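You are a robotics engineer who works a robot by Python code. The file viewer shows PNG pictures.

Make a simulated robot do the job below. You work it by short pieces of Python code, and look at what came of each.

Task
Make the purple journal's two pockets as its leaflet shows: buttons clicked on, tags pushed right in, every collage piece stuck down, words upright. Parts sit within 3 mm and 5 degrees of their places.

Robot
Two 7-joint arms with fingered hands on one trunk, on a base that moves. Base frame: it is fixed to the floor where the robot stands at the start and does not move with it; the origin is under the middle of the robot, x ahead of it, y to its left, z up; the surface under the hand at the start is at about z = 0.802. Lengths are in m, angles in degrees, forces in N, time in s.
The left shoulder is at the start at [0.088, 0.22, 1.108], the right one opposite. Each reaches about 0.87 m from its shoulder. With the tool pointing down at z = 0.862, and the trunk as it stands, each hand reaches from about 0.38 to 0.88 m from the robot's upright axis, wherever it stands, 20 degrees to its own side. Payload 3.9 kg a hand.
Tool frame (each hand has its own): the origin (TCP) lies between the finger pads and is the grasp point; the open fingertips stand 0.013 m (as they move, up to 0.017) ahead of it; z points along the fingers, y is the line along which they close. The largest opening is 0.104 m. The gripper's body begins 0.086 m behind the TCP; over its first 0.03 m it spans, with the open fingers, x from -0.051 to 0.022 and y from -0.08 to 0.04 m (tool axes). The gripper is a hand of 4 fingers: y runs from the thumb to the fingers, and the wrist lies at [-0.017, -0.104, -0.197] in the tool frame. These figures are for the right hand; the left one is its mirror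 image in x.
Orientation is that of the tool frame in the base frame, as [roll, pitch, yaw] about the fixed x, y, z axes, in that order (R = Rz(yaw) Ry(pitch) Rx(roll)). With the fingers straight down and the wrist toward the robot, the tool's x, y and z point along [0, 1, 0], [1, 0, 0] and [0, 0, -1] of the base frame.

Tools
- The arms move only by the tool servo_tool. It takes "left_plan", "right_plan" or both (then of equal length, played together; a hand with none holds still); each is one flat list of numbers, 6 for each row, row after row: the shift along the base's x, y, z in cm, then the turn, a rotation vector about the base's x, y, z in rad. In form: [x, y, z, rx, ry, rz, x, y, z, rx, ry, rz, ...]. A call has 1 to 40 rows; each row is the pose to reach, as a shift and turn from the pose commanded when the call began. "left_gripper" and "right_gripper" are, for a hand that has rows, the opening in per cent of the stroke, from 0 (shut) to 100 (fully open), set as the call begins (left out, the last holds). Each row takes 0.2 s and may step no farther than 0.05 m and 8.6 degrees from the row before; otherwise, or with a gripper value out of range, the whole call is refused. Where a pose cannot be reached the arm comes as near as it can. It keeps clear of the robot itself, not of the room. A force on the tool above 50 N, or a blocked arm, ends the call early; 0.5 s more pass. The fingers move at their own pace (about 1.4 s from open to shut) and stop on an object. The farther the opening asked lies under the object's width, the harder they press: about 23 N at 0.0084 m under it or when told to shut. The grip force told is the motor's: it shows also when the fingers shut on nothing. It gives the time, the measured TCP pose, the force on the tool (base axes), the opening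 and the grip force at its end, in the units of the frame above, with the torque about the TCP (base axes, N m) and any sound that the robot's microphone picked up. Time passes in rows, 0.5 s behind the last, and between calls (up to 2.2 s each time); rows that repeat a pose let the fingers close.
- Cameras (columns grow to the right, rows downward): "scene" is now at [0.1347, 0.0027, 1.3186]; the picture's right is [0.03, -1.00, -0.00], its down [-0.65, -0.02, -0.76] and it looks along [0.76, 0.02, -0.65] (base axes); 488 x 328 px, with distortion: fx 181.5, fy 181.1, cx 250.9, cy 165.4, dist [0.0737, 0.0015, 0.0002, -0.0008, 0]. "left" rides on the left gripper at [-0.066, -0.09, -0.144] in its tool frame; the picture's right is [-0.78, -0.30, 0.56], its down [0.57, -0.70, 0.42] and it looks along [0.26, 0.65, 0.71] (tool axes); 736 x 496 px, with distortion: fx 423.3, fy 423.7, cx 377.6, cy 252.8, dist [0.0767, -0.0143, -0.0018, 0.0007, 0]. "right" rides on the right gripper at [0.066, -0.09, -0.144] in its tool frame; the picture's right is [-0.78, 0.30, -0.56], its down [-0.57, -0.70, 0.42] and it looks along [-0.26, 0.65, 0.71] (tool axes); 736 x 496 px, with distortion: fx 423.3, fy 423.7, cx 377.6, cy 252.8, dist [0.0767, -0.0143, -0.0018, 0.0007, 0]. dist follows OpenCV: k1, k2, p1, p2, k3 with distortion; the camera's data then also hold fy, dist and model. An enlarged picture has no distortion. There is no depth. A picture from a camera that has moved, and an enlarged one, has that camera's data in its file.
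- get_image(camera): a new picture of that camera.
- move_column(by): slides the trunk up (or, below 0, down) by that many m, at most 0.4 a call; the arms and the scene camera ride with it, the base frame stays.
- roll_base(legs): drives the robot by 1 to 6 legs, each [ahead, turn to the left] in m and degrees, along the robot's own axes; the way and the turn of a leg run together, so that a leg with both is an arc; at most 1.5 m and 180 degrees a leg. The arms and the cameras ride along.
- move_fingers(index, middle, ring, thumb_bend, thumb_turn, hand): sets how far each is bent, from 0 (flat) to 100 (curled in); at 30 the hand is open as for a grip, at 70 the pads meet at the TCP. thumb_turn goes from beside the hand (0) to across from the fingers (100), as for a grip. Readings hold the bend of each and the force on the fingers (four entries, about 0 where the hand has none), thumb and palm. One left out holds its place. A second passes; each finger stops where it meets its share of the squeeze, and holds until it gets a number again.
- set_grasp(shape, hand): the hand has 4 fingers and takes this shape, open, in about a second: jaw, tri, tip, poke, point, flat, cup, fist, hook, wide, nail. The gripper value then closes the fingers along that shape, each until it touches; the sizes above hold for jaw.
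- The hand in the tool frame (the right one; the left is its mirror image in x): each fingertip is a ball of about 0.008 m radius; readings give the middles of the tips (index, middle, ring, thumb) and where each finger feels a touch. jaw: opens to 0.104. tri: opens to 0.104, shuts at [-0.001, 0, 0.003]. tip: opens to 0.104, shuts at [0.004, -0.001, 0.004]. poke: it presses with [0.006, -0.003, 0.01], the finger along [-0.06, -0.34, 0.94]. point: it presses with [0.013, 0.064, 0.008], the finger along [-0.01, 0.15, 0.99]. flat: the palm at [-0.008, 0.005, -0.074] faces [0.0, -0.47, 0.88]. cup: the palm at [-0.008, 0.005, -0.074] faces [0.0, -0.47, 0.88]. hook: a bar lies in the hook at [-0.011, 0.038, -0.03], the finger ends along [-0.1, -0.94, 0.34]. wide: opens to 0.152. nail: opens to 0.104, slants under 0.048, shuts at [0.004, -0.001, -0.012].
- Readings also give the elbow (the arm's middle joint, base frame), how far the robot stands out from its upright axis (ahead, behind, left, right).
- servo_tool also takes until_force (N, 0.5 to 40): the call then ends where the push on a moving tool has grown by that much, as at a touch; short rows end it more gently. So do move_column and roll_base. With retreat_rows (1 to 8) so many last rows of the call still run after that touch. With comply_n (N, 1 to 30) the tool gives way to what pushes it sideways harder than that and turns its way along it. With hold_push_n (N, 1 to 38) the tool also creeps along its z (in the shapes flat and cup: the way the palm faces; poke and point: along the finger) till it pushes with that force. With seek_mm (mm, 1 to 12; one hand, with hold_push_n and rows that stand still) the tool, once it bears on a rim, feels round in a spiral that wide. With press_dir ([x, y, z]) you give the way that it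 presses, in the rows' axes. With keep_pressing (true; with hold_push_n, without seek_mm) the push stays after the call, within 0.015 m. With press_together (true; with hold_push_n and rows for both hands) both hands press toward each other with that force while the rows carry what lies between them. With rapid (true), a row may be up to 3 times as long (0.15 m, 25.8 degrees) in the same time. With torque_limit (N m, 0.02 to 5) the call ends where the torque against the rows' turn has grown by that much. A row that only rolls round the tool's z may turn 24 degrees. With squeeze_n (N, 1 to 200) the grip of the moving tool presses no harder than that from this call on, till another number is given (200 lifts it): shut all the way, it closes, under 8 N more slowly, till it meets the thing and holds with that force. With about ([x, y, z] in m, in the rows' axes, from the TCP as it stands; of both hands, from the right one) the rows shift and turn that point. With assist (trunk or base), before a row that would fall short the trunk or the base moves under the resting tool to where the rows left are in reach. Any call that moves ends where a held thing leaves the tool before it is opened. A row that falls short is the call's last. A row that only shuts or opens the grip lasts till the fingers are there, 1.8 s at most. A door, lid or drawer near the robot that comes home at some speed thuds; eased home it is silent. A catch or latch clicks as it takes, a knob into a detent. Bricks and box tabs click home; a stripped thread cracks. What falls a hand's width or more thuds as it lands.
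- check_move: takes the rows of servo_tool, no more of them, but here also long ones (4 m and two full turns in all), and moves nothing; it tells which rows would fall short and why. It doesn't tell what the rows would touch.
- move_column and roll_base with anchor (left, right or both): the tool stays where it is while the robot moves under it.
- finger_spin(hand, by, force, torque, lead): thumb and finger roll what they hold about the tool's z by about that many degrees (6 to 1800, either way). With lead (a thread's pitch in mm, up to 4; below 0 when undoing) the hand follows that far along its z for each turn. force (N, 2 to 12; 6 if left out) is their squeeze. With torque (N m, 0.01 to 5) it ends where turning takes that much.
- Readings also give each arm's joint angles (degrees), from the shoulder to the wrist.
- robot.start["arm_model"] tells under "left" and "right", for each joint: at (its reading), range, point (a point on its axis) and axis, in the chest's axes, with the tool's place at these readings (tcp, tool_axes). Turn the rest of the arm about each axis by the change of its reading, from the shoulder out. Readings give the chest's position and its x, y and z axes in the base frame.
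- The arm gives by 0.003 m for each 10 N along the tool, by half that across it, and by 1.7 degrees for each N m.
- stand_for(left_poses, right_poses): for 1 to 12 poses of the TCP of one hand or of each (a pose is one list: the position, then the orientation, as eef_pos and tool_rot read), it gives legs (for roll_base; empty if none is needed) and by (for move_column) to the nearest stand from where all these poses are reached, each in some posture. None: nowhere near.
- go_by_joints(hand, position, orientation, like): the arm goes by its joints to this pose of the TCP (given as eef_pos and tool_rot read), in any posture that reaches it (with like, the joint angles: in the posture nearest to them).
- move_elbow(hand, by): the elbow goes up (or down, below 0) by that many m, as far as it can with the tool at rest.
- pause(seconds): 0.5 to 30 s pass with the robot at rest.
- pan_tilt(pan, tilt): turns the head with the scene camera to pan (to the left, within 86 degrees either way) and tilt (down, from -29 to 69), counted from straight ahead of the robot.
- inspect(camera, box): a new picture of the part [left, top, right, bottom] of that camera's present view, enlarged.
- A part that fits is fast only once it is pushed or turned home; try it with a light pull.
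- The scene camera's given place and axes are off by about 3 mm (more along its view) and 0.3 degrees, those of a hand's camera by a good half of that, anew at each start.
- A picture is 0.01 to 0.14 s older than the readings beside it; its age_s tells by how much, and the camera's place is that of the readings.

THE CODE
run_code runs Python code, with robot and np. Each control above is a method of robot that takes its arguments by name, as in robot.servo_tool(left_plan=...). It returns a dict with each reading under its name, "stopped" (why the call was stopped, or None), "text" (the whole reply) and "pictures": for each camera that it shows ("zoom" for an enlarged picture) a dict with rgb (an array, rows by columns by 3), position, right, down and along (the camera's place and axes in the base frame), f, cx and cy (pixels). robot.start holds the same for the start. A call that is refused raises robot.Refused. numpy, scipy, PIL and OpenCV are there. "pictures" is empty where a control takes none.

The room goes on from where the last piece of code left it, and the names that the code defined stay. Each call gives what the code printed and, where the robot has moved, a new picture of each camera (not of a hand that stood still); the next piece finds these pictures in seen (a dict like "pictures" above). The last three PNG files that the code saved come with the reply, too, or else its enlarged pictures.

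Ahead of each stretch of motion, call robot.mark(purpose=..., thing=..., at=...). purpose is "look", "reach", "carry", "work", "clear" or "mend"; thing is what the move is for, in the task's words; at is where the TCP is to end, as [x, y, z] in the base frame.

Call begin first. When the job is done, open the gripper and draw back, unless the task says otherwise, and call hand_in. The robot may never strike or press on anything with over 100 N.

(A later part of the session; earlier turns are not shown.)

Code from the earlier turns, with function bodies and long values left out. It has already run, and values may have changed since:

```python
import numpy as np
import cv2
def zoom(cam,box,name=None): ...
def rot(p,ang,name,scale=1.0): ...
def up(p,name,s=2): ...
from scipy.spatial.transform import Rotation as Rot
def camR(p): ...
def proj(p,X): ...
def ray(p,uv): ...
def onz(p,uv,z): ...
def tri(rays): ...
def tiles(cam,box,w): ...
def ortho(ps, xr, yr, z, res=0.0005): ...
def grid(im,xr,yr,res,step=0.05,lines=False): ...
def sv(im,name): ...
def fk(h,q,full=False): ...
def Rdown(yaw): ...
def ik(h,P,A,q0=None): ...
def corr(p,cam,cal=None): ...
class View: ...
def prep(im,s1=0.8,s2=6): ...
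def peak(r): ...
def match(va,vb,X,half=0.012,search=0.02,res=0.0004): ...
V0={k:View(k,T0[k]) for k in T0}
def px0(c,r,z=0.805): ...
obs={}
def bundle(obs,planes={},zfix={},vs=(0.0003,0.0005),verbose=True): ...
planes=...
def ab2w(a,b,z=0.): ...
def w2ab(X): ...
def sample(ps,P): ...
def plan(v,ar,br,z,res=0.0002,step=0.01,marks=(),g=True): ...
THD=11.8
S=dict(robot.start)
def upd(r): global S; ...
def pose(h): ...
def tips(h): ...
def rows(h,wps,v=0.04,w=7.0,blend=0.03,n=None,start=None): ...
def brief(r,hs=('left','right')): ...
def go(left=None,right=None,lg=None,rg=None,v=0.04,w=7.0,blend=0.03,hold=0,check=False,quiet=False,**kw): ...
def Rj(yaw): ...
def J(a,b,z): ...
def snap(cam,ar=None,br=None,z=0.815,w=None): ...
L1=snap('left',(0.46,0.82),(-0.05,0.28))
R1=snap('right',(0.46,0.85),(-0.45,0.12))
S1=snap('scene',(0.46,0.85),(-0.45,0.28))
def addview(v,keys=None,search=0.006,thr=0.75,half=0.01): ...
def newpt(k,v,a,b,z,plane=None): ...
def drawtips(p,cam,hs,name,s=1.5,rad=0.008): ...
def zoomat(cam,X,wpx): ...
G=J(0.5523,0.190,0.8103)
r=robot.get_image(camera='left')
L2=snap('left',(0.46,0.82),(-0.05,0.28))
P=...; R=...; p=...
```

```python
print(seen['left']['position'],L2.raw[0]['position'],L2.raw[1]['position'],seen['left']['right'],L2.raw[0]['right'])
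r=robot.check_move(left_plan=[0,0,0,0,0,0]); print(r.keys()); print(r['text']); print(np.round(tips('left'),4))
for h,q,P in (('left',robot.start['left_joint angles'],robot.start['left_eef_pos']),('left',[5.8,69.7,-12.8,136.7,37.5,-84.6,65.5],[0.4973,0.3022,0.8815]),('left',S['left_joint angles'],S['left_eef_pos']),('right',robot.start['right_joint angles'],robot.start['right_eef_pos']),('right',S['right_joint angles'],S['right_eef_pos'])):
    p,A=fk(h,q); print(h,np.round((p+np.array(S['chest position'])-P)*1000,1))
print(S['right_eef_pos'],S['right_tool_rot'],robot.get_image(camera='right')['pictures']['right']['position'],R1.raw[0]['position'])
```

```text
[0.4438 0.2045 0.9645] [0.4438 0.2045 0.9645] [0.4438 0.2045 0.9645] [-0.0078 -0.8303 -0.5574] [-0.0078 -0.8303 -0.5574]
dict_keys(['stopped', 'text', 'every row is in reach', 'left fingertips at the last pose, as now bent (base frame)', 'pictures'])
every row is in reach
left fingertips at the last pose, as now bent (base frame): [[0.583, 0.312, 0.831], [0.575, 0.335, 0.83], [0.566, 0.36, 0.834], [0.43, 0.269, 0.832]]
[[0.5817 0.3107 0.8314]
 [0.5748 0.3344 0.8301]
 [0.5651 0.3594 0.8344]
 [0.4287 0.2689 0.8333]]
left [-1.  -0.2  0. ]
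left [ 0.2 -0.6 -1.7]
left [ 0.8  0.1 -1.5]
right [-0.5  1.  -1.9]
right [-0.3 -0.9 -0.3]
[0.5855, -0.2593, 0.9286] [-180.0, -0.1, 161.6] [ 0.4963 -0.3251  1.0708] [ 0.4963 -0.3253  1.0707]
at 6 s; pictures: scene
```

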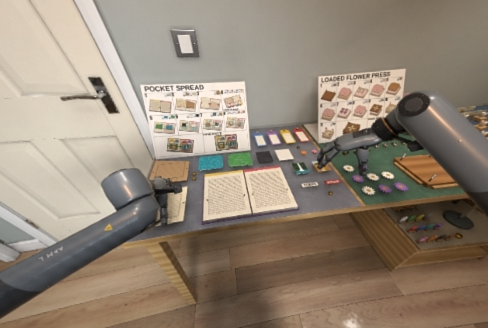

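```python
MT={'left':(np.array([-0.066,-0.09,-0.144]),np.array([[-0.7753,-0.2970,0.5573],[0.5735,-0.7008,0.4245],[0.2643,0.6487,0.7138]]))}
MT['right']=(MT['left'][0]*[-1,1,1],MT['left'][1]*np.array([[1,-1,-1],[-1,1,1],[-1,1,1]]))
def rebase(v,P,e):
    R=Rot.from_euler('xyz',e,degrees=True).as_matrix(); t,A=MT[v.cam]; v.tcp=(np.array(P,float),R)
    v.given=(v.raw[0]['position'],camR(v.raw[0])) if not hasattr(v,'given') else v.given
    B=A@R.T
    v.raw=[dict(p,position=np.array(P)+R@t,right=B[0],down=B[1],along=B[2]) for p in v.raw]; v.extra=np.zeros(6)
for v,(P,e) in ((V0['left'],(robot.start['left_eef_pos'],robot.start['left_tool_rot'])),(L1,([0.4973,0.3022,0.8815],[-179.9,0,106.9])),(L2,(S['left_eef_pos'],S['left_tool_rot'])),(V0['right'],(robot.start['right_eef_pos'],robot.start['right_tool_rot'])),(R1,(S['right_eef_pos'],S['right_tool_rot']))):
    rebase(v,P,e)
for vs in ((0.0002,0.0005),(0.0006,0.0015)):
    Z=bundle(obs,planes,vs=vs)
    for v in (V0['left'],L1,L2,V0['right'],R1,V0['scene'],S1): print(v.cam,np.round(v.extra[:3]*1000,2),np.round(np.degrees(v.extra[3:]),3))
sv(np.hstack([plan(v,(0.47,0.65),(0.115,0.28),Z['brown'],0.00025,0.02) for v in (V0['scene'],L2)]),'a.png')
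```

```text
scene [ 0.2 -2.7  5.2] [-0.16 -0.33 -0.25]
left [ 0.1 -1.1 -2.6] [-0.36  0.11 -0.03]
right [-1.3  2.1 -1.1] [-0.09  0.   -0.17]
rms mm 0.0669513744819907 max 0.2811383597404469 blackTR {'page': np.float64(0.8188), 'torn': np.float64(0.8164), 'brown': np.float64(0.819), 'photo': np.float64(0.8166), 'mat': np.float64(0.816), 'label': np.float64(0.8165)}
left [ 0.02  0.19 -0.15] [-0.052  0.003  0.015]
left [ 0.04 -0.17 -0.22] [ 0.032  0.005 -0.02 ]
left [-0.06 -0.03  0.51] [ 0.004 -0.005  0.004]
right [-0.04  0.04  0.11] [-0.025  0.004  0.002]
right [ 0.02 -0.02 -0.12] [ 0.022 -0.004 -0.006]
scene [ 0.01 -0.01  0.01] [-0.002 -0.001  0.   ]
scene [-0.01  0.   -0.  ] [ 0.    -0.002 -0.002]
scene [-0.6 -2.6  5.7] [-0.13 -0.24 -0.17]
left [ 0.2 -1.  -2.2] [-0.21  0.12  0.01]
right [-1.4  1.7 -1.2] [-0.13  0.02 -0.09]
rms mm 0.06077160120321364 max 0.3148367389528928 blackTR {'page': np.float64(0.8193), 'torn': np.float64(0.8169), 'brown': np.float64(0.8195), 'photo': np.float64(0.8169), 'mat': np.float64(0.8165), 'label': np.float64(0.8167)}
left [ 0.13  0.24 -0.46] [-0.121  0.005  0.043]
left [-0.08 -0.24 -0.23] [ 0.025  0.035 -0.045]
left [-0.03 -0.11  0.65] [ 0.034 -0.014  0.005]
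right [-0.19  0.14  0.15] [-0.059  0.002 -0.01 ]
right [ 0.05  0.03 -0.2 ] [ 0.029  0.001 -0.01 ]
scene [ 0.03 -0.11  0.02] [-0.012 -0.012 -0.005]
scene [-0.05  0.01  0.05] [ 0.001 -0.006 -0.009]
at 6 s; pictures: a.png
```

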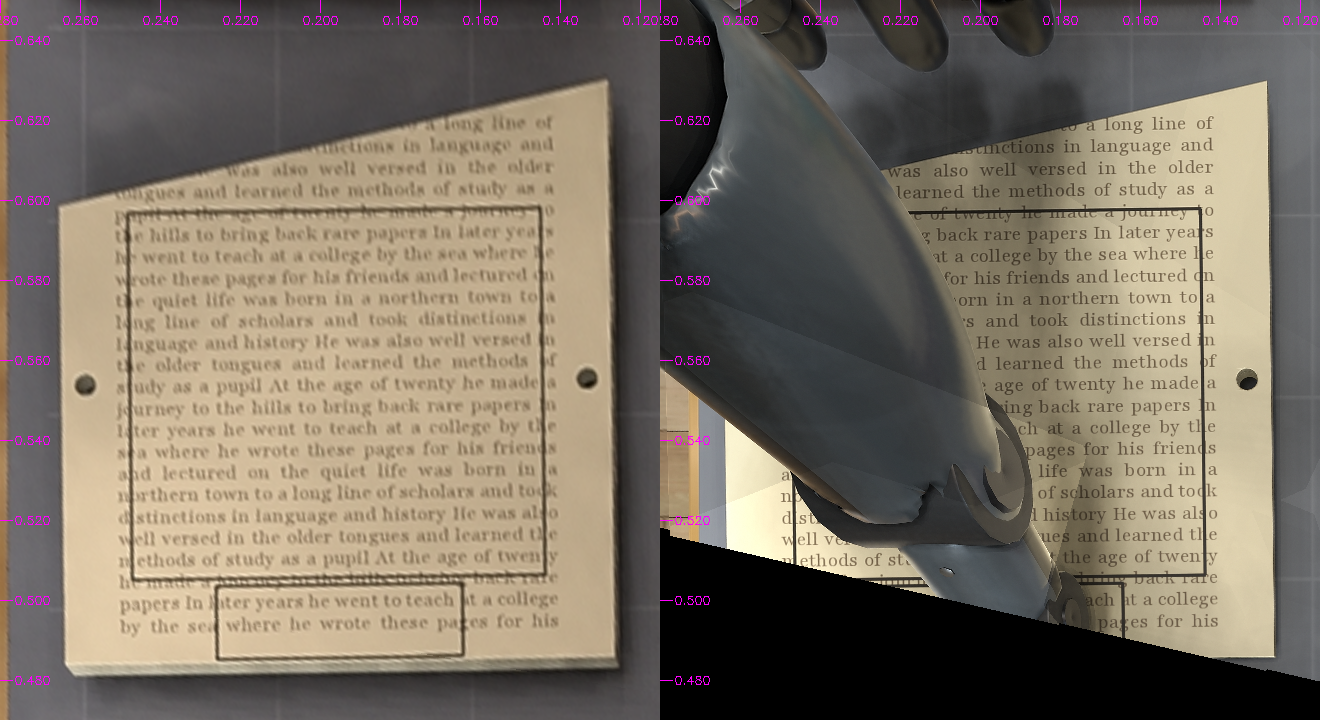

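```python
def dtips(cam,h,X,wpx,name,s,view=None):
    p=zoomat(cam,X,wpx)
    if cam!='scene':
        v=View(cam,[p]); rebase(v,S[cam+'_eef_pos'],S[cam+'_tool_rot']); p=v.raw[0]
    return drawtips(p,cam,[h],name,s)
a=dtips('scene','right',tips('right').mean(0)+[0,0,0.0],70,None,2.2)
b=dtips('scene','left',tips('left')[3],60,None,2.2)
sv(a,'a.png');sv(b,'b.png')
sv(np.hstack([dtips('left','left',tips('left')[1],130,None,1),dtips('right','right',tips('right')[1],130,None,1)]),'c.png')
```

```text
at 6 s; pictures: a.png, b.png, c.png
```

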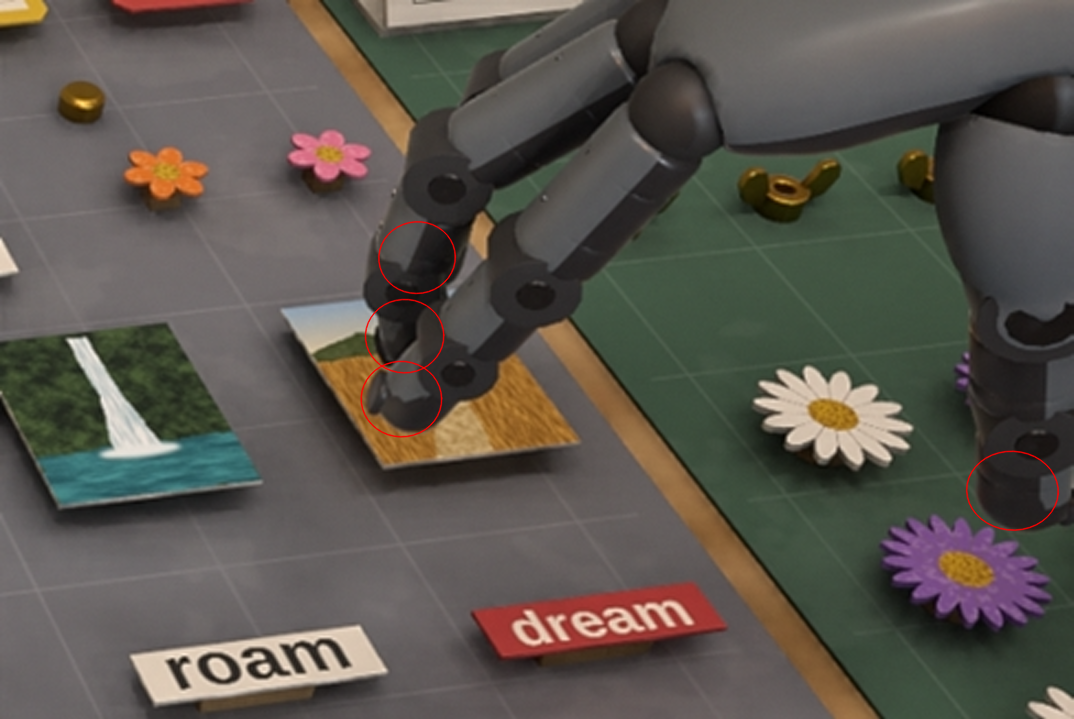

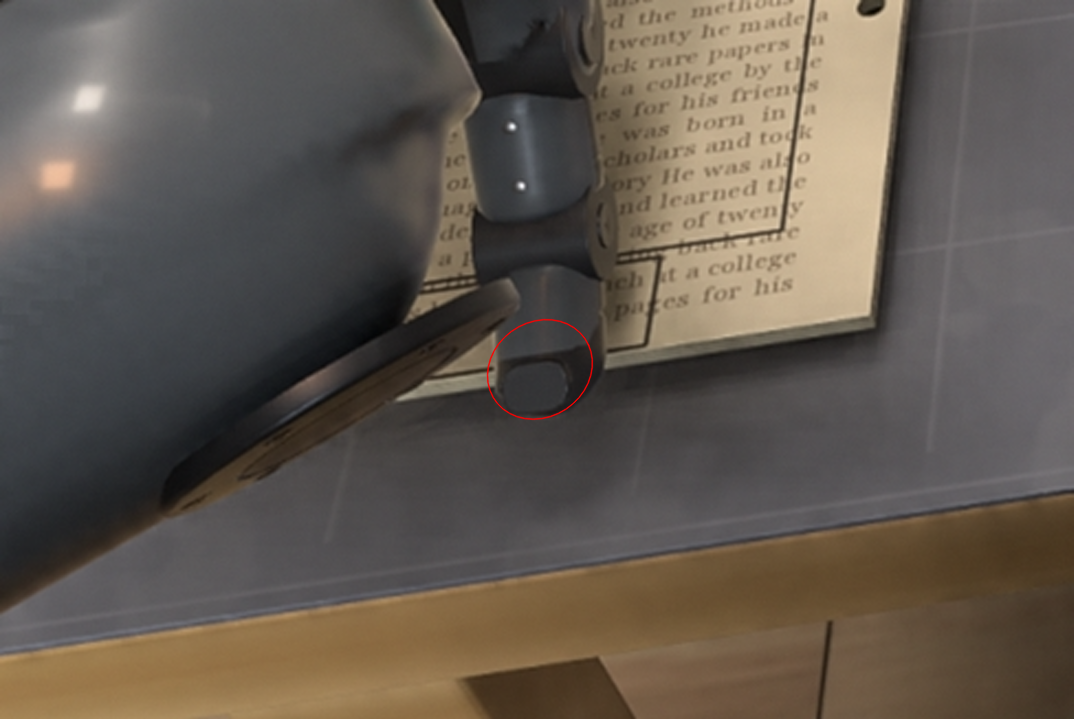

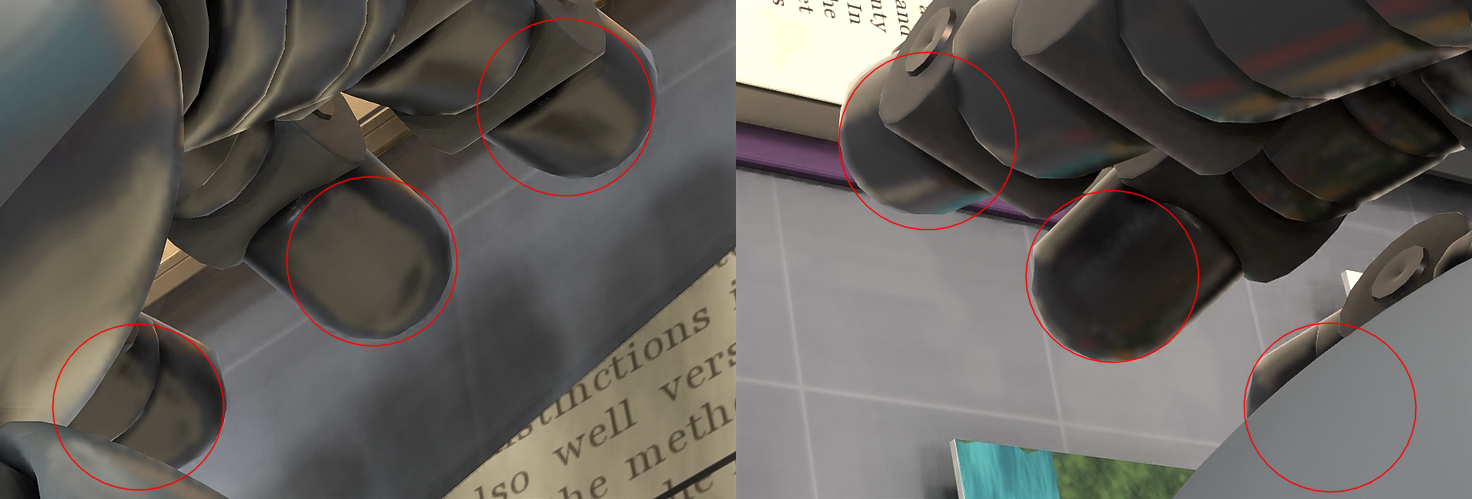

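```python
G=J(0.5502,0.189,0.8122)
r=go(left=[(G,Rj(9))],v=0.005,lg=98)
print(np.round(w2ab(tips('left')),4))
robot.mark(purpose='reach',thing='cream pocket',at=[float(x) for x in G])
def stay(h,n=1,g=None,**kw):
    a={h+'_plan':[0.0]*6*n}
    if g is not None: a[h+'_gripper']=g
    r=upd(robot.servo_tool(**a,**kw)); brief(r,[h]); return r
P,R=pose('left')
if np.linalg.norm(P-G)<0.002 and max(S['left_finger forces'])<0.6:
    r=stay('left',1,g=70,squeeze_n=7); print(r['text'])
```

```text
left ab [0.5512 0.1879 0.8102] rot [179.6, 0.1, 110.8] F [-0.7, -0.6, 0.1] gap 0.1495 gf 0.0 ff [0.1, 0.0, 0.0, 0.0, 0.0, 0.0]
  > left joints allow a turn about the tool's z of: [240.0, -90.0]
[[0.6339 0.1859 0.8234]
 [0.6296 0.2114 0.8229]
 [0.6267 0.2374 0.8261]
 [0.4687 0.1753 0.8226]]
at 7 s; pictures: scene, left
```

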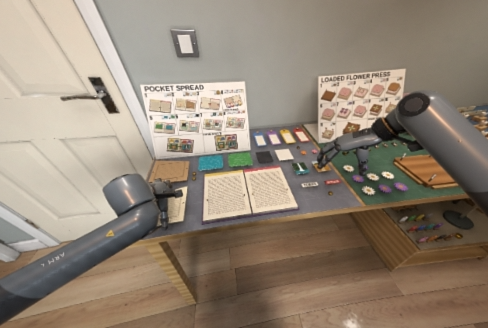

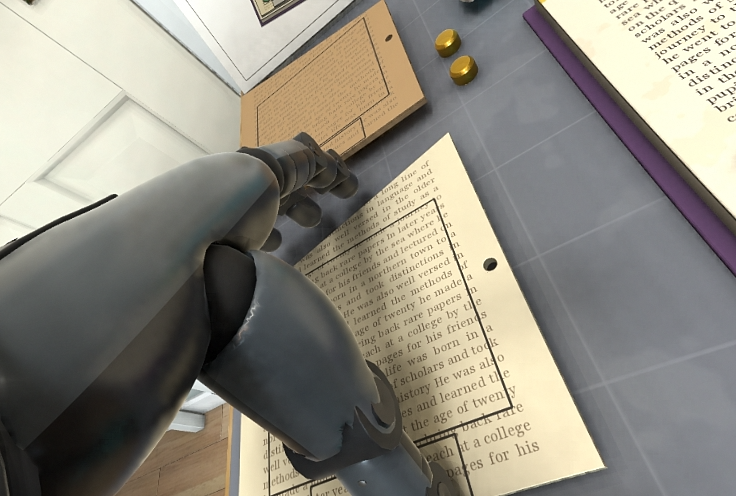

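```python
_snap=snap
def snap(cam,ar=None,br=None,z=0.818,w=None):
    v=_snap(cam,ar,br,z,w)
    if cam!='scene': rebase(v,S[cam+'_eef_pos'],S[cam+'_tool_rot'])
    return v
L3=snap('left',(0.46,0.82),(0.0,0.28)); addview(L3)
r=stay('left',1,g=70,squeeze_n=7); print(r['text'])
L4=snap('left',(0.46,0.82),(0.0,0.28))
sv(np.hstack([plan(v,(0.47,0.65),(0.115,0.28),Z['brown'],0.00025,0.02) for v in (L3,L4)]),'a.png')
```

```text
brownTR 0.96 [-0.8 -1.9]; brownhole 0.98 [-1.  -1.8]; brownBR 0.86 [-0.8 -1.6]; cream0 0.98 [ 0.  -1.2]; cream1 0.97 [-0.3 -1.2]; cream2 0.95 [-0.6 -1.4]; cream3 0.84 [-0.1 -1.6]; brownx0 0.84 [-0.9 -1.9]; brownx2 0.93 [-0.8 -1.9]; -> 9
left ab [0.551  0.1881 0.8115] rot [179.8, 0.1, 110.9] F [-0.8, 0.1, 1.7] gap 0.1277 gf 6.7 ff [5.6, 2.0, 1.5, 0.1, 9.2, 0.0]
  > left_touch: [[-0.0144, 0.0678, -0.0047], [0.0112, 0.066, -0.0039], [0.0355, 0.0638, -0.0056], [-0.0013, -0.0652, -0.0047]]
  > left joints allow a turn about the tool's z of: [240.0, -90.0]
t: 8.5
left_eef_pos: [0.5009, 0.2968, 0.8115]
left_tool_rot: [179.8, 0.1, 110.9]
left_wrist_force: [-0.8, 0.1, 1.7]
left_mean force: [-0.14, 0.0, 1.41]
left_torque: [-0.03, 0.05, 0.02]
left_finger_gap: 0.1277
left_gripper_force: 6.7
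left_shape: wide
left_bend: [22.0, 23.0, 23.0, 0.0, 97.0]
left_finger forces: [5.6, 2.0, 1.5, 0.1, 9.2, 0.0]
left_fingertips: [[-0.0143, 0.0726, -0.006], [0.0107, 0.0723, -0.0046], [0.0365, 0.0698, -0.0051], [0.0002, -0.0715, -0.0044]]
left_touch: [[-0.0144, 0.0678, -0.0047], [0.0112, 0.066, -0.0039], [0.0355, 0.0638, -0.0056], [-0.0013, -0.0652, -0.0047]]
left_joint angles: [4.5, 64.8, -23.8, 131.8, 24.1, -80.5, 71.3]
left_elbow: [0.1182, 0.4786, 0.9653]
right_eef_pos: [0.5853, -0.2593, 0.9286]
right_tool_rot: [179.9, -0.1, 161.6]
right_wrist_force: [0.1, 0.0, 0.3]
right_mean force: [0.09, 0.06, 0.02]
right_torque: [0.04, -0.02, 0.0]
right_finger_gap: 0.1035
right_gripper_force: 0.0
right_shape: jaw
right_bend: [30.0, 30.0, 30.0, 30.0, 98.0]
right_finger forces: [0.1, 0.0, 0.1, 0.1, 0.0, 0.0]
right_fingertips: [[0.0115, 0.0587, 0.0034], [-0.0108, 0.0598, 0.0038], [-0.0353, 0.06, 0.0002], [0.0004, -0.0596, 0.0008]]
right_joint angles: [38.8, 58.1, -14.7, 97.5, 93.9, -87.7, -38.0]
right_elbow: [0.2441, -0.4426, 1.0078]
left joints allow a turn about the tool's z of: [240.0, -90.0]
trunk travel left (down, up): [-0.55, 0.39]
robot x, y, heading: [0.0008, 0.0028, -0.1]
stands out: [0.649, 0.235, 0.557, 0.522]
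chest position: [-0.0002, -0.0004, 1.0961]
chest axes: [[1.0, 0.0, 0.0], [0.0, 1.0, 0.0001], [0.0, -0.0001, 1.0]]
head pan, tilt: [1.9, 40.7]
at 8 s; pictures: scene, left, a.png
```

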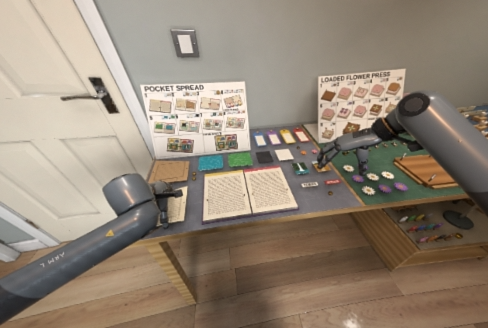

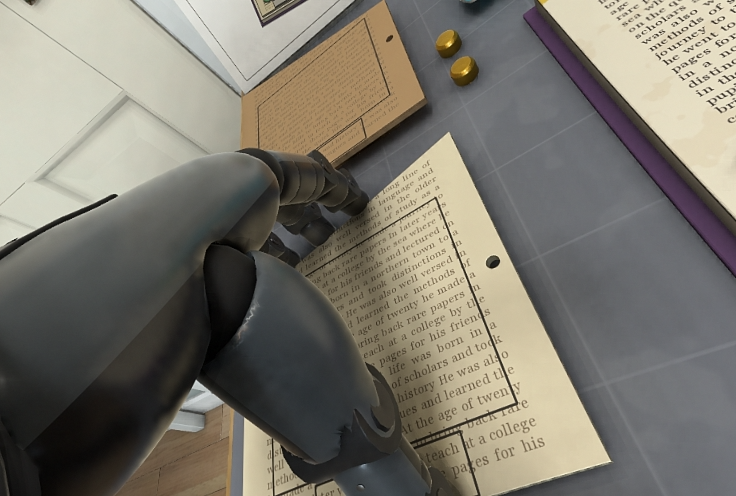

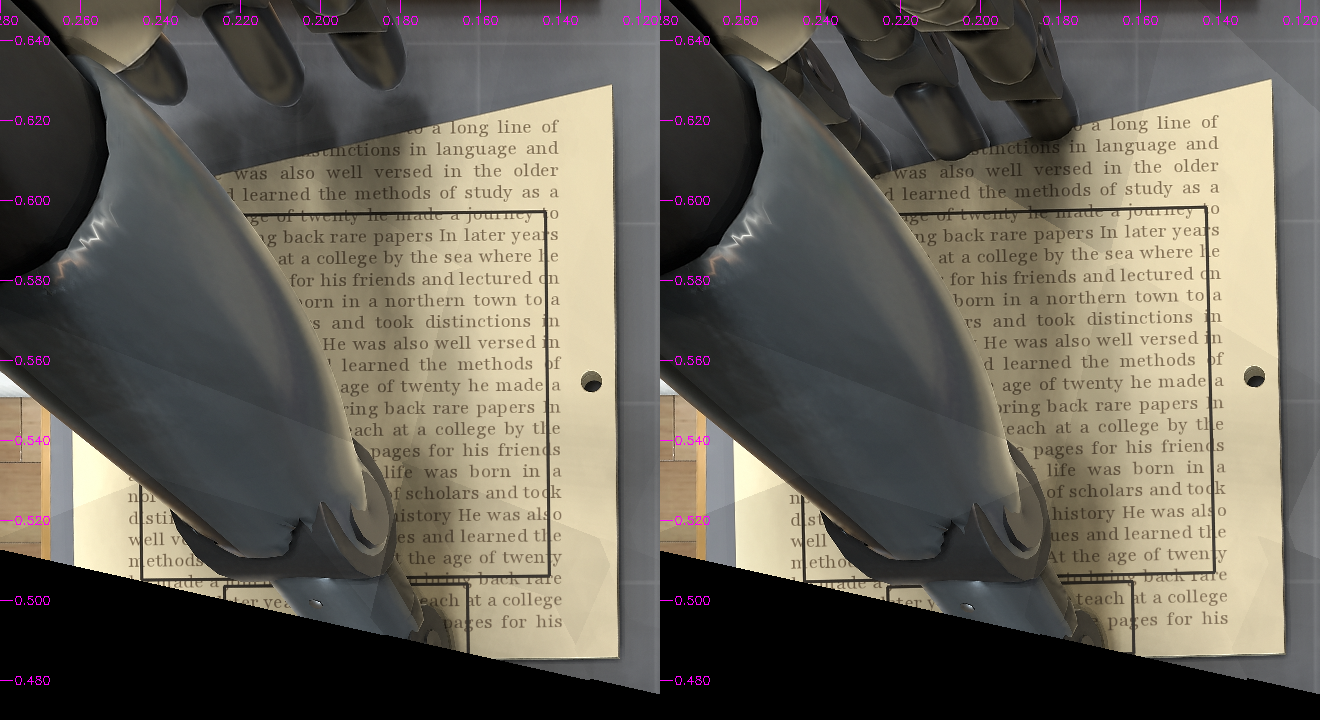

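```python
P,R=pose('left'); T=J(0.5475,-0.0135,0.836)
robot.mark(purpose='carry',thing='cream pocket',at=[float(x) for x in T-[0,0,0.018]])
r=go(left=[(P+[0,0,0.042],None),(T+[0,0,0.018],Rj(7.6)),(T,Rj(7.6))],v=0.025,blend=0.02)
print(S['left_fingertips'])
L5=snap('left',(0.46,0.78),(-0.25,0.08),w=160); R2=snap('right',(0.46,0.70),(-0.25,0.08),w=124); S2=snap('scene',(0.46,0.70),(-0.25,0.08))
sv(np.hstack([plan(v,(0.46,0.66),(-0.11,0.075),0.842,0.0004,0.02) for v in (L5,R2,S2)]),'a.png')
```

```text
left ab [0.5503 0.187  0.8267] rot [179.7, 0.1, 110.9] F [0.0, -0.2, -0.2] gap 0.1129 gf 1.0 ff [0.0, 0.1, 0.0, 0.1, 0.1, 0.0]
STOPPED: stopped in row 4 (left hand): the held thing left the tool; the commanded pose is now the measured one
  > left joints allow a turn about the tool's z of: [240.0, -40.0]
  > stopped in row 4 (left hand): the held thing left the tool; the commanded pose is now the measured one
[[-0.0128, 0.0647, -0.0001], [0.011, 0.0646, 0.0011], [0.0349, 0.0647, -0.0011], [-0.0008, -0.0649, -0.0011]]
at 10 s; pictures: scene, left, a.png
```

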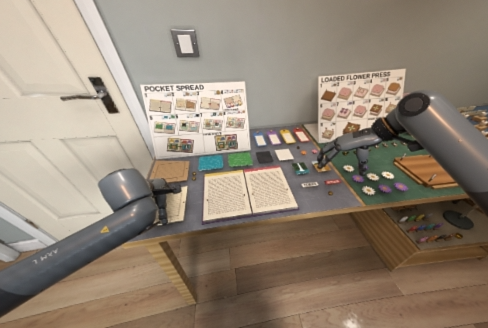

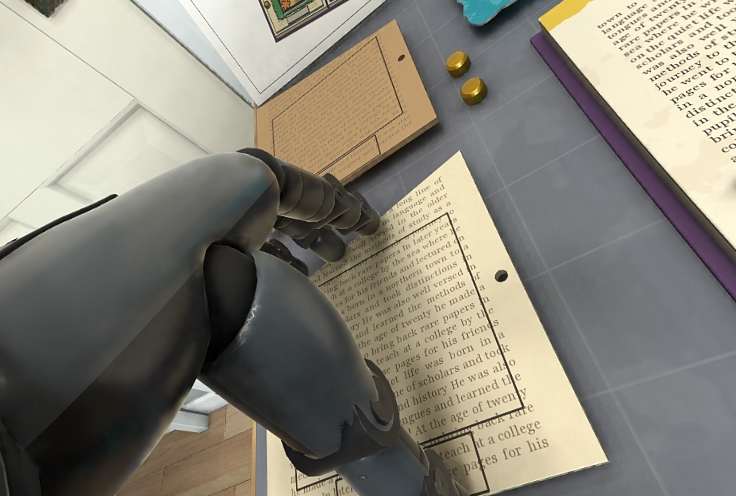

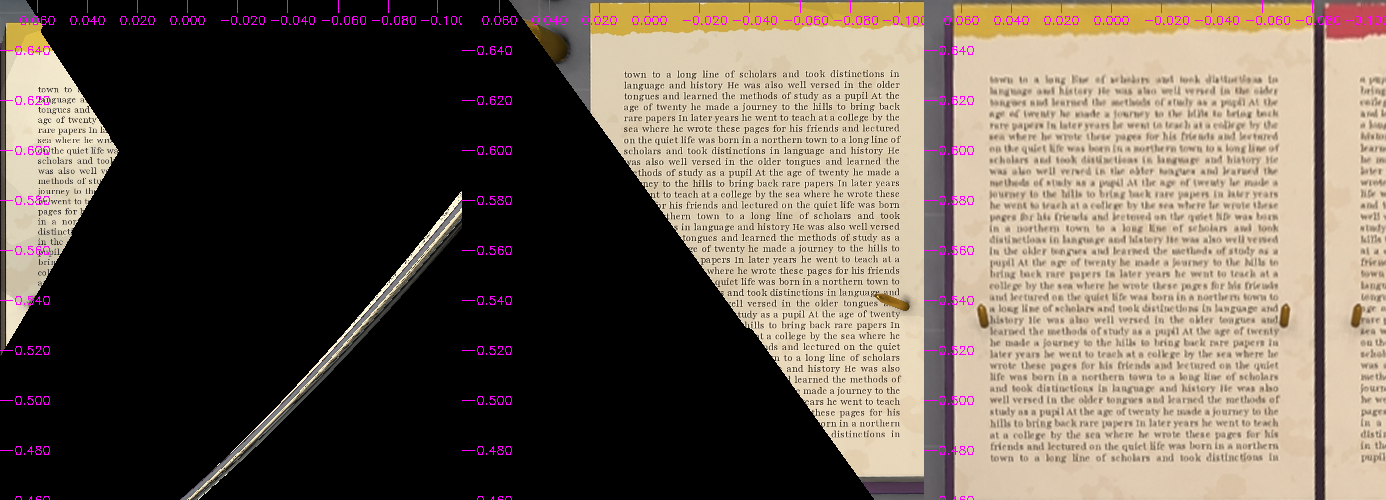

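```python
L5=snap('left',(0.46,0.82),(0.0,0.28)); addview(L5,[k for k in obs if not k.startswith('cream')])
print(r['text'][:1500])
sv(np.hstack([plan(v,(0.47,0.65),(0.115,0.28),Z['brown'],0.00025,0.02) for v in (L4,L5)]),'a.png')
up(zoom('scene',[125,180,205,235]),'b.png',2.2)
sv(dtips('left','left',tips('left')[1],130,None,1.5),'c.png')
```

```text
brownTR 0.98 [0.3 0.1]; brownhole 0.97 [-0.6 -1.7]; brownBR 0.89 [-0.1 -1.6]; brownx0 0.88 [-0.1 -1.7]; brownx2 0.95 [0.4 0.1]; -> 5
t: 9.7
left_eef_pos: [0.5004, 0.2956, 0.8267]
left_tool_rot: [179.7, 0.1, 110.9]
left_wrist_force: [0.0, -0.2, -0.2]
left_torque: [-0.03, -0.04, -0.01]
left_finger_gap: 0.1129
left_gripper_force: 1.0
left_shape: wide
left_bend: [27.0, 27.0, 27.0, 10.0, 97.0]
left_finger forces: [0.0, 0.1, 0.0, 0.1, 0.1, 0.0]
left_fingertips: [[-0.0128, 0.0647, -0.0001], [0.011, 0.0646, 0.0011], [0.0349, 0.0647, -0.0011], [-0.0008, -0.0649, -0.0011]]
left_joint angles: [5.4, 66.2, -22.3, 133.4, 26.5, -82.2, 71.5]
left_elbow: [0.118, 0.4842, 0.9763]
right_eef_pos: [0.5855, -0.2589, 0.9288]
right_tool_rot: [-180.0, -0.1, 161.6]
right_wrist_force: [0.8, 1.0, 0.4]
right_torque: [-0.02, 0.05, -0.03]
right_finger_gap: 0.1035
right_gripper_force: 0.1
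right_shape: jaw
right_bend: [30.0, 30.0, 30.0, 30.0, 98.0]
right_finger forces: [0.0, 0.0, 0.1, 0.0, 0.0, 0.0]
right_fingertips: [[0.0115, 0.0587, 0.0034], [-0.0108, 0.0598, 0.0038], [-0.0353, 0.06, 0.0002], [0.0004, -0.0596, 0.0008]]
right_joint angles: [38.8, 58.1, -14.7, 97.5, 93.9, -87.7, -37.9]
right_elbow: [0.2441, -0.4426, 1.0078]
left joints allow a turn about the tool's z of: [240.0, -40.0]
trunk travel left (down, up): [-0.549, 0.391]
robot x, y, heading: [0.0008, 0.0028, -0.1]
stands out: [0.65, 0.235, 0.561, 0.522]
chest position: [-0.0001, -0.0001, 1.0964]
chest axes: [[1.0, 0.0, -0.0002], [0.0, 1.0, -0.0004], [0.0002, 0.0004, 1.0]]
head pan, tilt: [1.9, 40.7]
stopped in row 4 (left hand): the held thing left the tool; the commanded pose is
at 10 s; pictures: a.png, b.png, c.png
```

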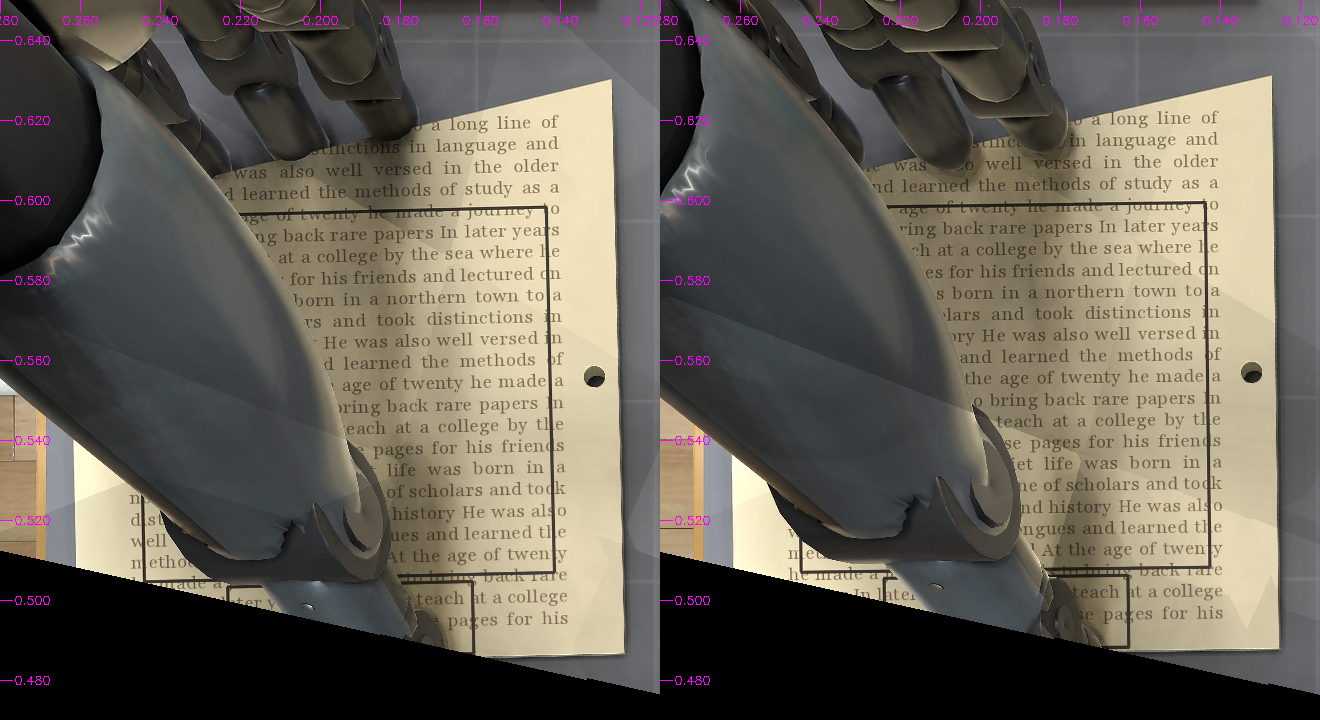

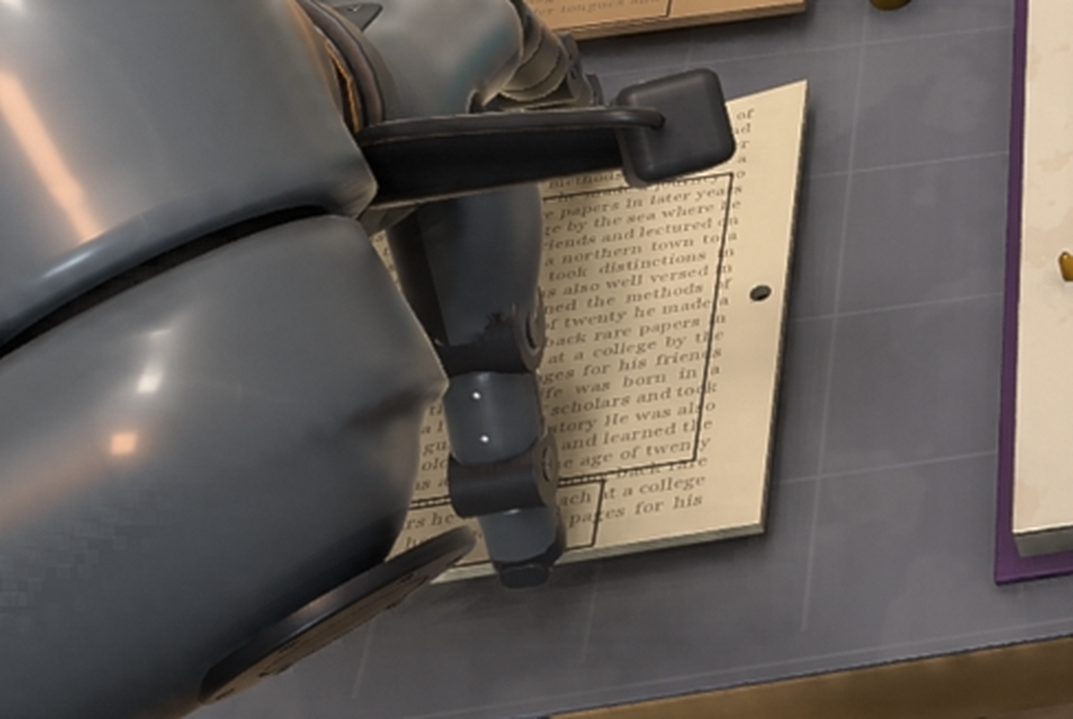

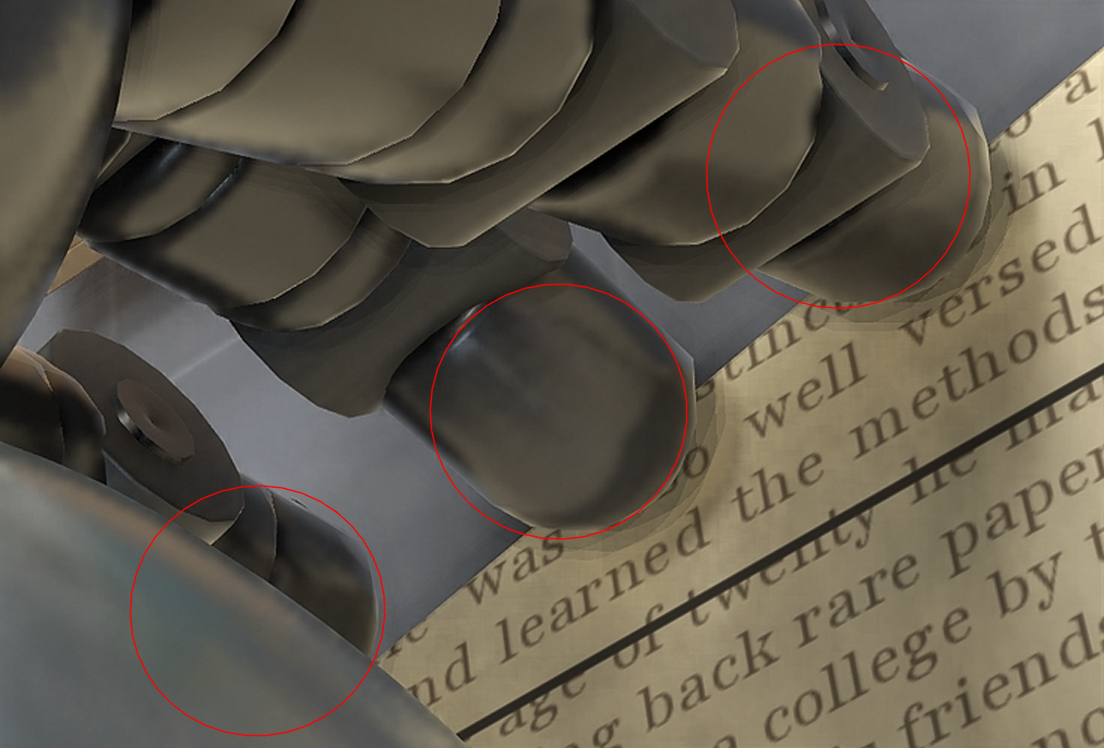

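```python
def toolplane(v,x,yr,zr,res=0.0002):
    P,R=v.tcp
    Zz,Y=np.meshgrid(np.arange(zr[0],zr[1],res),np.arange(yr[0],yr[1],res),indexing='ij')
    Q=np.stack([np.full_like(Y,x),Y,Zz],-1)@R.T+P
    im=sample(v.ps,Q)
    for y in np.arange(np.ceil(yr[0]/0.01)*0.01,yr[1],0.01):
        c=int((y-yr[0])/res); cv2.line(im,(c,0),(c,im.shape[0]),(255,0,255),1); cv2.putText(im,'%d'%round(y*1000),(c+2,12),0,0.4,(255,255,0),1)
    for z in np.arange(np.ceil(zr[0]/0.01)*0.01,zr[1],0.01):
        c=int((z-zr[0])/res); cv2.line(im,(0,c),(im.shape[1],c),(255,0,255),1); cv2.putText(im,'%d'%round(z*1000),(2,c-2),0,0.4,(255,255,0),1)
    return im
sv(np.hstack([toolplane(L4,-0.023,(0.0,0.10),(-0.09,0.02)),toolplane(L4,-0.009,(-0.10,-0.01),(-0.09,0.02))]),'a.png')
sv(np.hstack([toolplane(R1,0.0205,(0.0,0.10),(-0.09,0.02)),toolplane(R1,0.009,(-0.10,-0.01),(-0.09,0.02))]),'b.png')
P,R=pose('right'); Sx=snap('scene',(0.45,0.7),(-0.55,-0.25),z=0.96); Sx.tcp=(P,R)
sv(toolplane(Sx,0.0205,(-0.10,0.10),(-0.12,0.02)),'c.png')
```

```text
at 10 s; pictures: a.png, b.png, c.png
```

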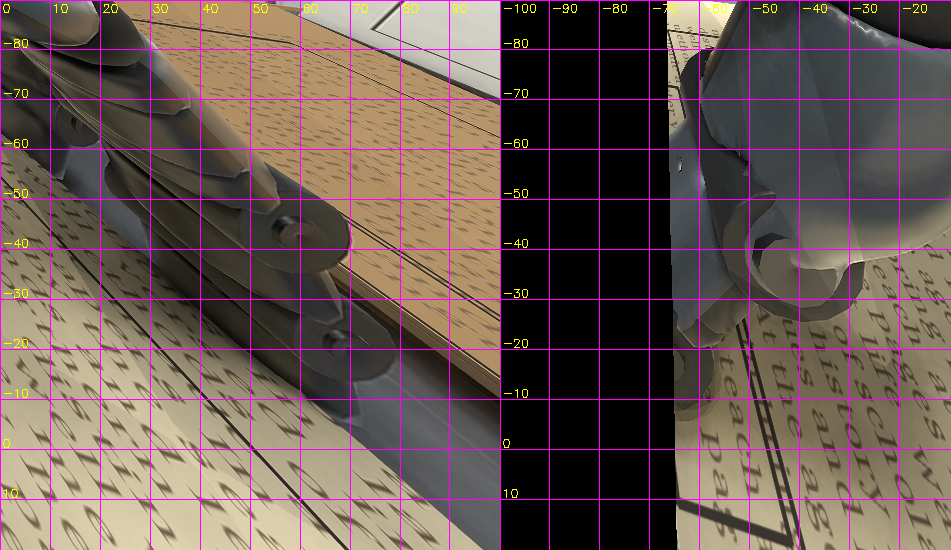

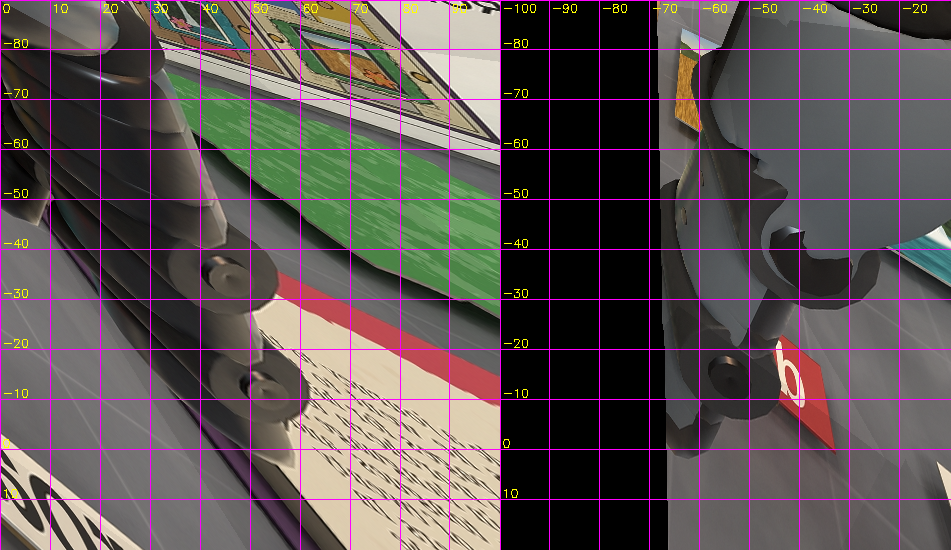

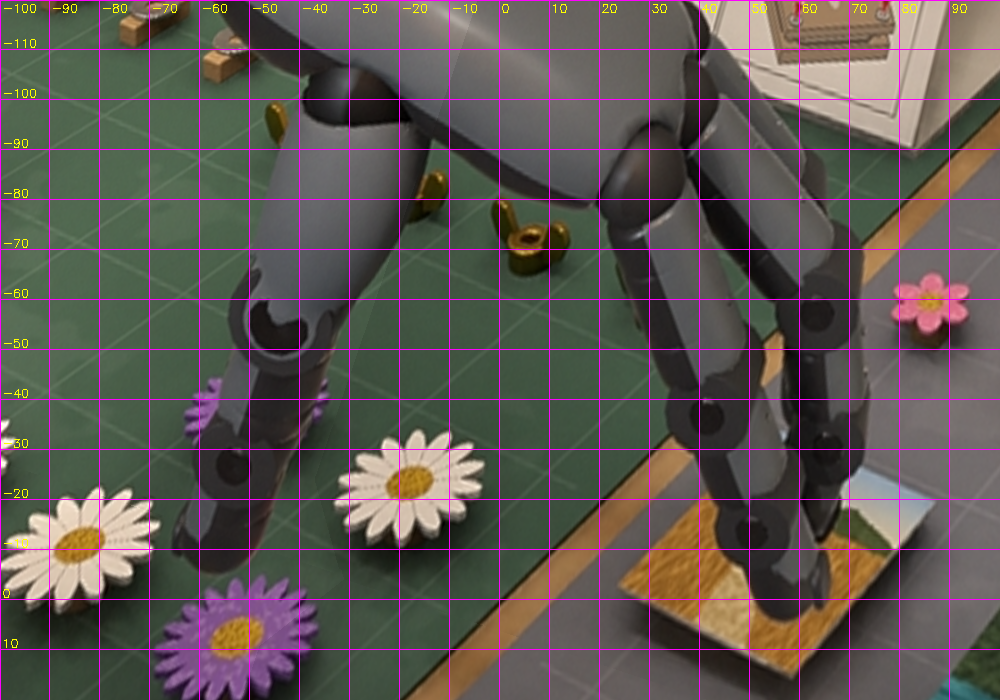

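```python
for k in list(obs):
    if k.startswith('cream'): obs[k]=(obs[k][0],[(v,n) for v,n in obs[k][1] if v not in (L4,L5)])
VS=(0.0005,0.0012)
Z=bundle(obs,planes,zfix={'brown':(0.8166,0.0004)},vs=VS)
for v in (V0['left'],L1,L2,L3,L5,V0['right'],R1): print(v.cam,np.round(v.extra[:3]*1000,2),np.round(np.degrees(v.extra[3:]),3))
sv(np.hstack([plan(v,(0.47,0.65),(0.115,0.28),Z['brown'],0.00025,0.02) for v in (L3,L5)]),'a.png')
```

```text
scene [-1.2 -1.4  6.5] [-0.15 -0.21 -0.16]
left [ 0.3 -0.2 -0.3] [-0.24  0.13  0.02]
right [-2.3  2.7  0.2] [-0.15  0.03 -0.07]
rms mm 0.06071471650026804 max 0.30073689253761493 blackTR {'page': np.float64(0.8166), 'torn': np.float64(0.8142), 'brown': np.float64(0.8167), 'photo': np.float64(0.8143), 'mat': np.float64(0.8138), 'label': np.float64(0.8141)}
left [ 0.24  0.18 -0.53] [-0.071  0.035  0.051]
left [ 0.26 -0.28  0.05] [ 0.054  0.066 -0.017]
left [ 0.41 -0.19  0.97] [0.053 0.026 0.031]
left [-0.53 -0.34 -0.01] [-0.111 -0.047 -0.025]
left [-0.41  0.73 -0.29] [ 0.02  -0.062 -0.034]
right [-0.15 -0.02  0.15] [-0.042  0.008 -0.001]
right [-0.    0.19 -0.15] [ 0.02  -0.004 -0.009]
at 10 s; pictures: a.png
```

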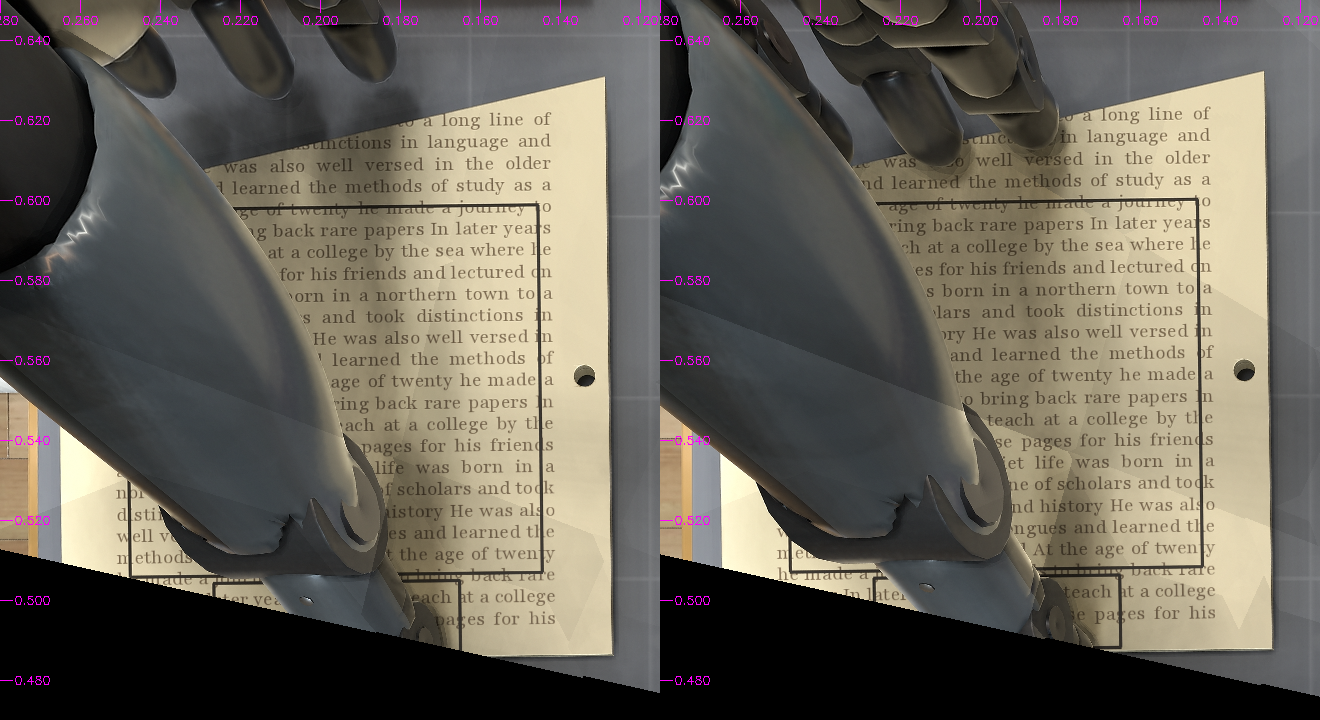

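```python
def Rt(yaw,roll=0,pitch=0):
    # roll: left side up (+), pitch: finger side down (+), both about the hand's own heading
    h=np.radians(THD+yaw); f=np.array([np.cos(h),np.sin(h),0]); l=np.array([-np.sin(h),np.cos(h),0])
    return Rot.from_rotvec(f*np.radians(roll)+l*np.radians(pitch)).as_matrix()@Rj(yaw)
G=J(0.5520,0.1855,0.8088); RG=Rt(-2,3)
robot.mark(purpose='mend',thing='cream pocket',at=[float(x) for x in G])
r=go(left=[(G+[0,0,0.022],RG),(G,RG)],v=0.008,w=3.5,blend=0.005,lg=100,squeeze_n=4)
print(np.round(w2ab(tips('left')),4))
```

```text
left ab [0.5516 0.1862 0.8097] rot [179.9, -3.0, 99.8] F [-0.2, 0.1, -0.2] gap 0.1518 gf 0.0 ff [0.0, 0.1, 0.0, 0.0, 0.1, 0.1]
  > left joints allow a turn about the tool's z of: [240.0, -50.0]
[[0.6342 0.1678 0.8228]
 [0.6355 0.1938 0.8242]
 [0.6364 0.2191 0.8288]
 [0.4676 0.1883 0.8234]]
at 12 s; pictures: scene, left
```

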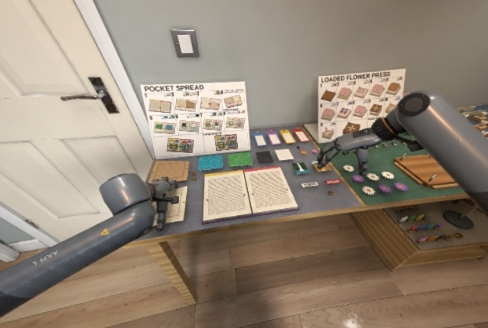

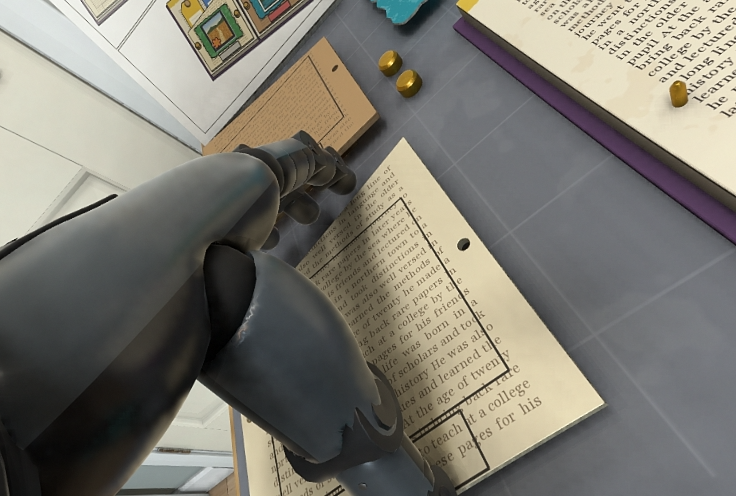

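```python
def fing(h,**kw):
    r=upd(robot.move_fingers(hand=h,**kw)); brief(r,[h]); print(S[h+'_fingertips'],S[h+'_bend']); print(np.round(w2ab(tips(h)),4).tolist()); return r
r=fing('left',middle=42,ring=42,thumb_bend=42)
L6=snap('left',(0.46,0.82),(0.0,0.28))
sv(plan(L6,(0.47,0.65),(0.115,0.28),Z['brown'],0.00025,0.02),'a.png')
sv(dtips('left','left',tips('left')[1],130,None,1.3),'c.png')
```

```text
left ab [0.5514 0.1863 0.8099] rot [179.9, -3.0, 99.8] F [0.3, 0.7, -0.2] gap 0.1429 gf 0.4 ff [0.1, 0.0, 0.1, 0.0, 0.3, 0.1]
[[-0.0148, 0.0832, -0.0137], [0.0108, 0.0777, -0.0091], [0.0354, 0.0752, -0.012], [-0.0009, -0.0739, -0.0062]] [14.0, 19.0, 20.0, 17.0, 96.0]
[[0.634, 0.1679, 0.823], [0.6294, 0.1939, 0.8197], [0.6278, 0.2183, 0.8239], [0.4775, 0.1876, 0.8159]]
at 13 s; pictures: scene, left, a.png, c.png
```

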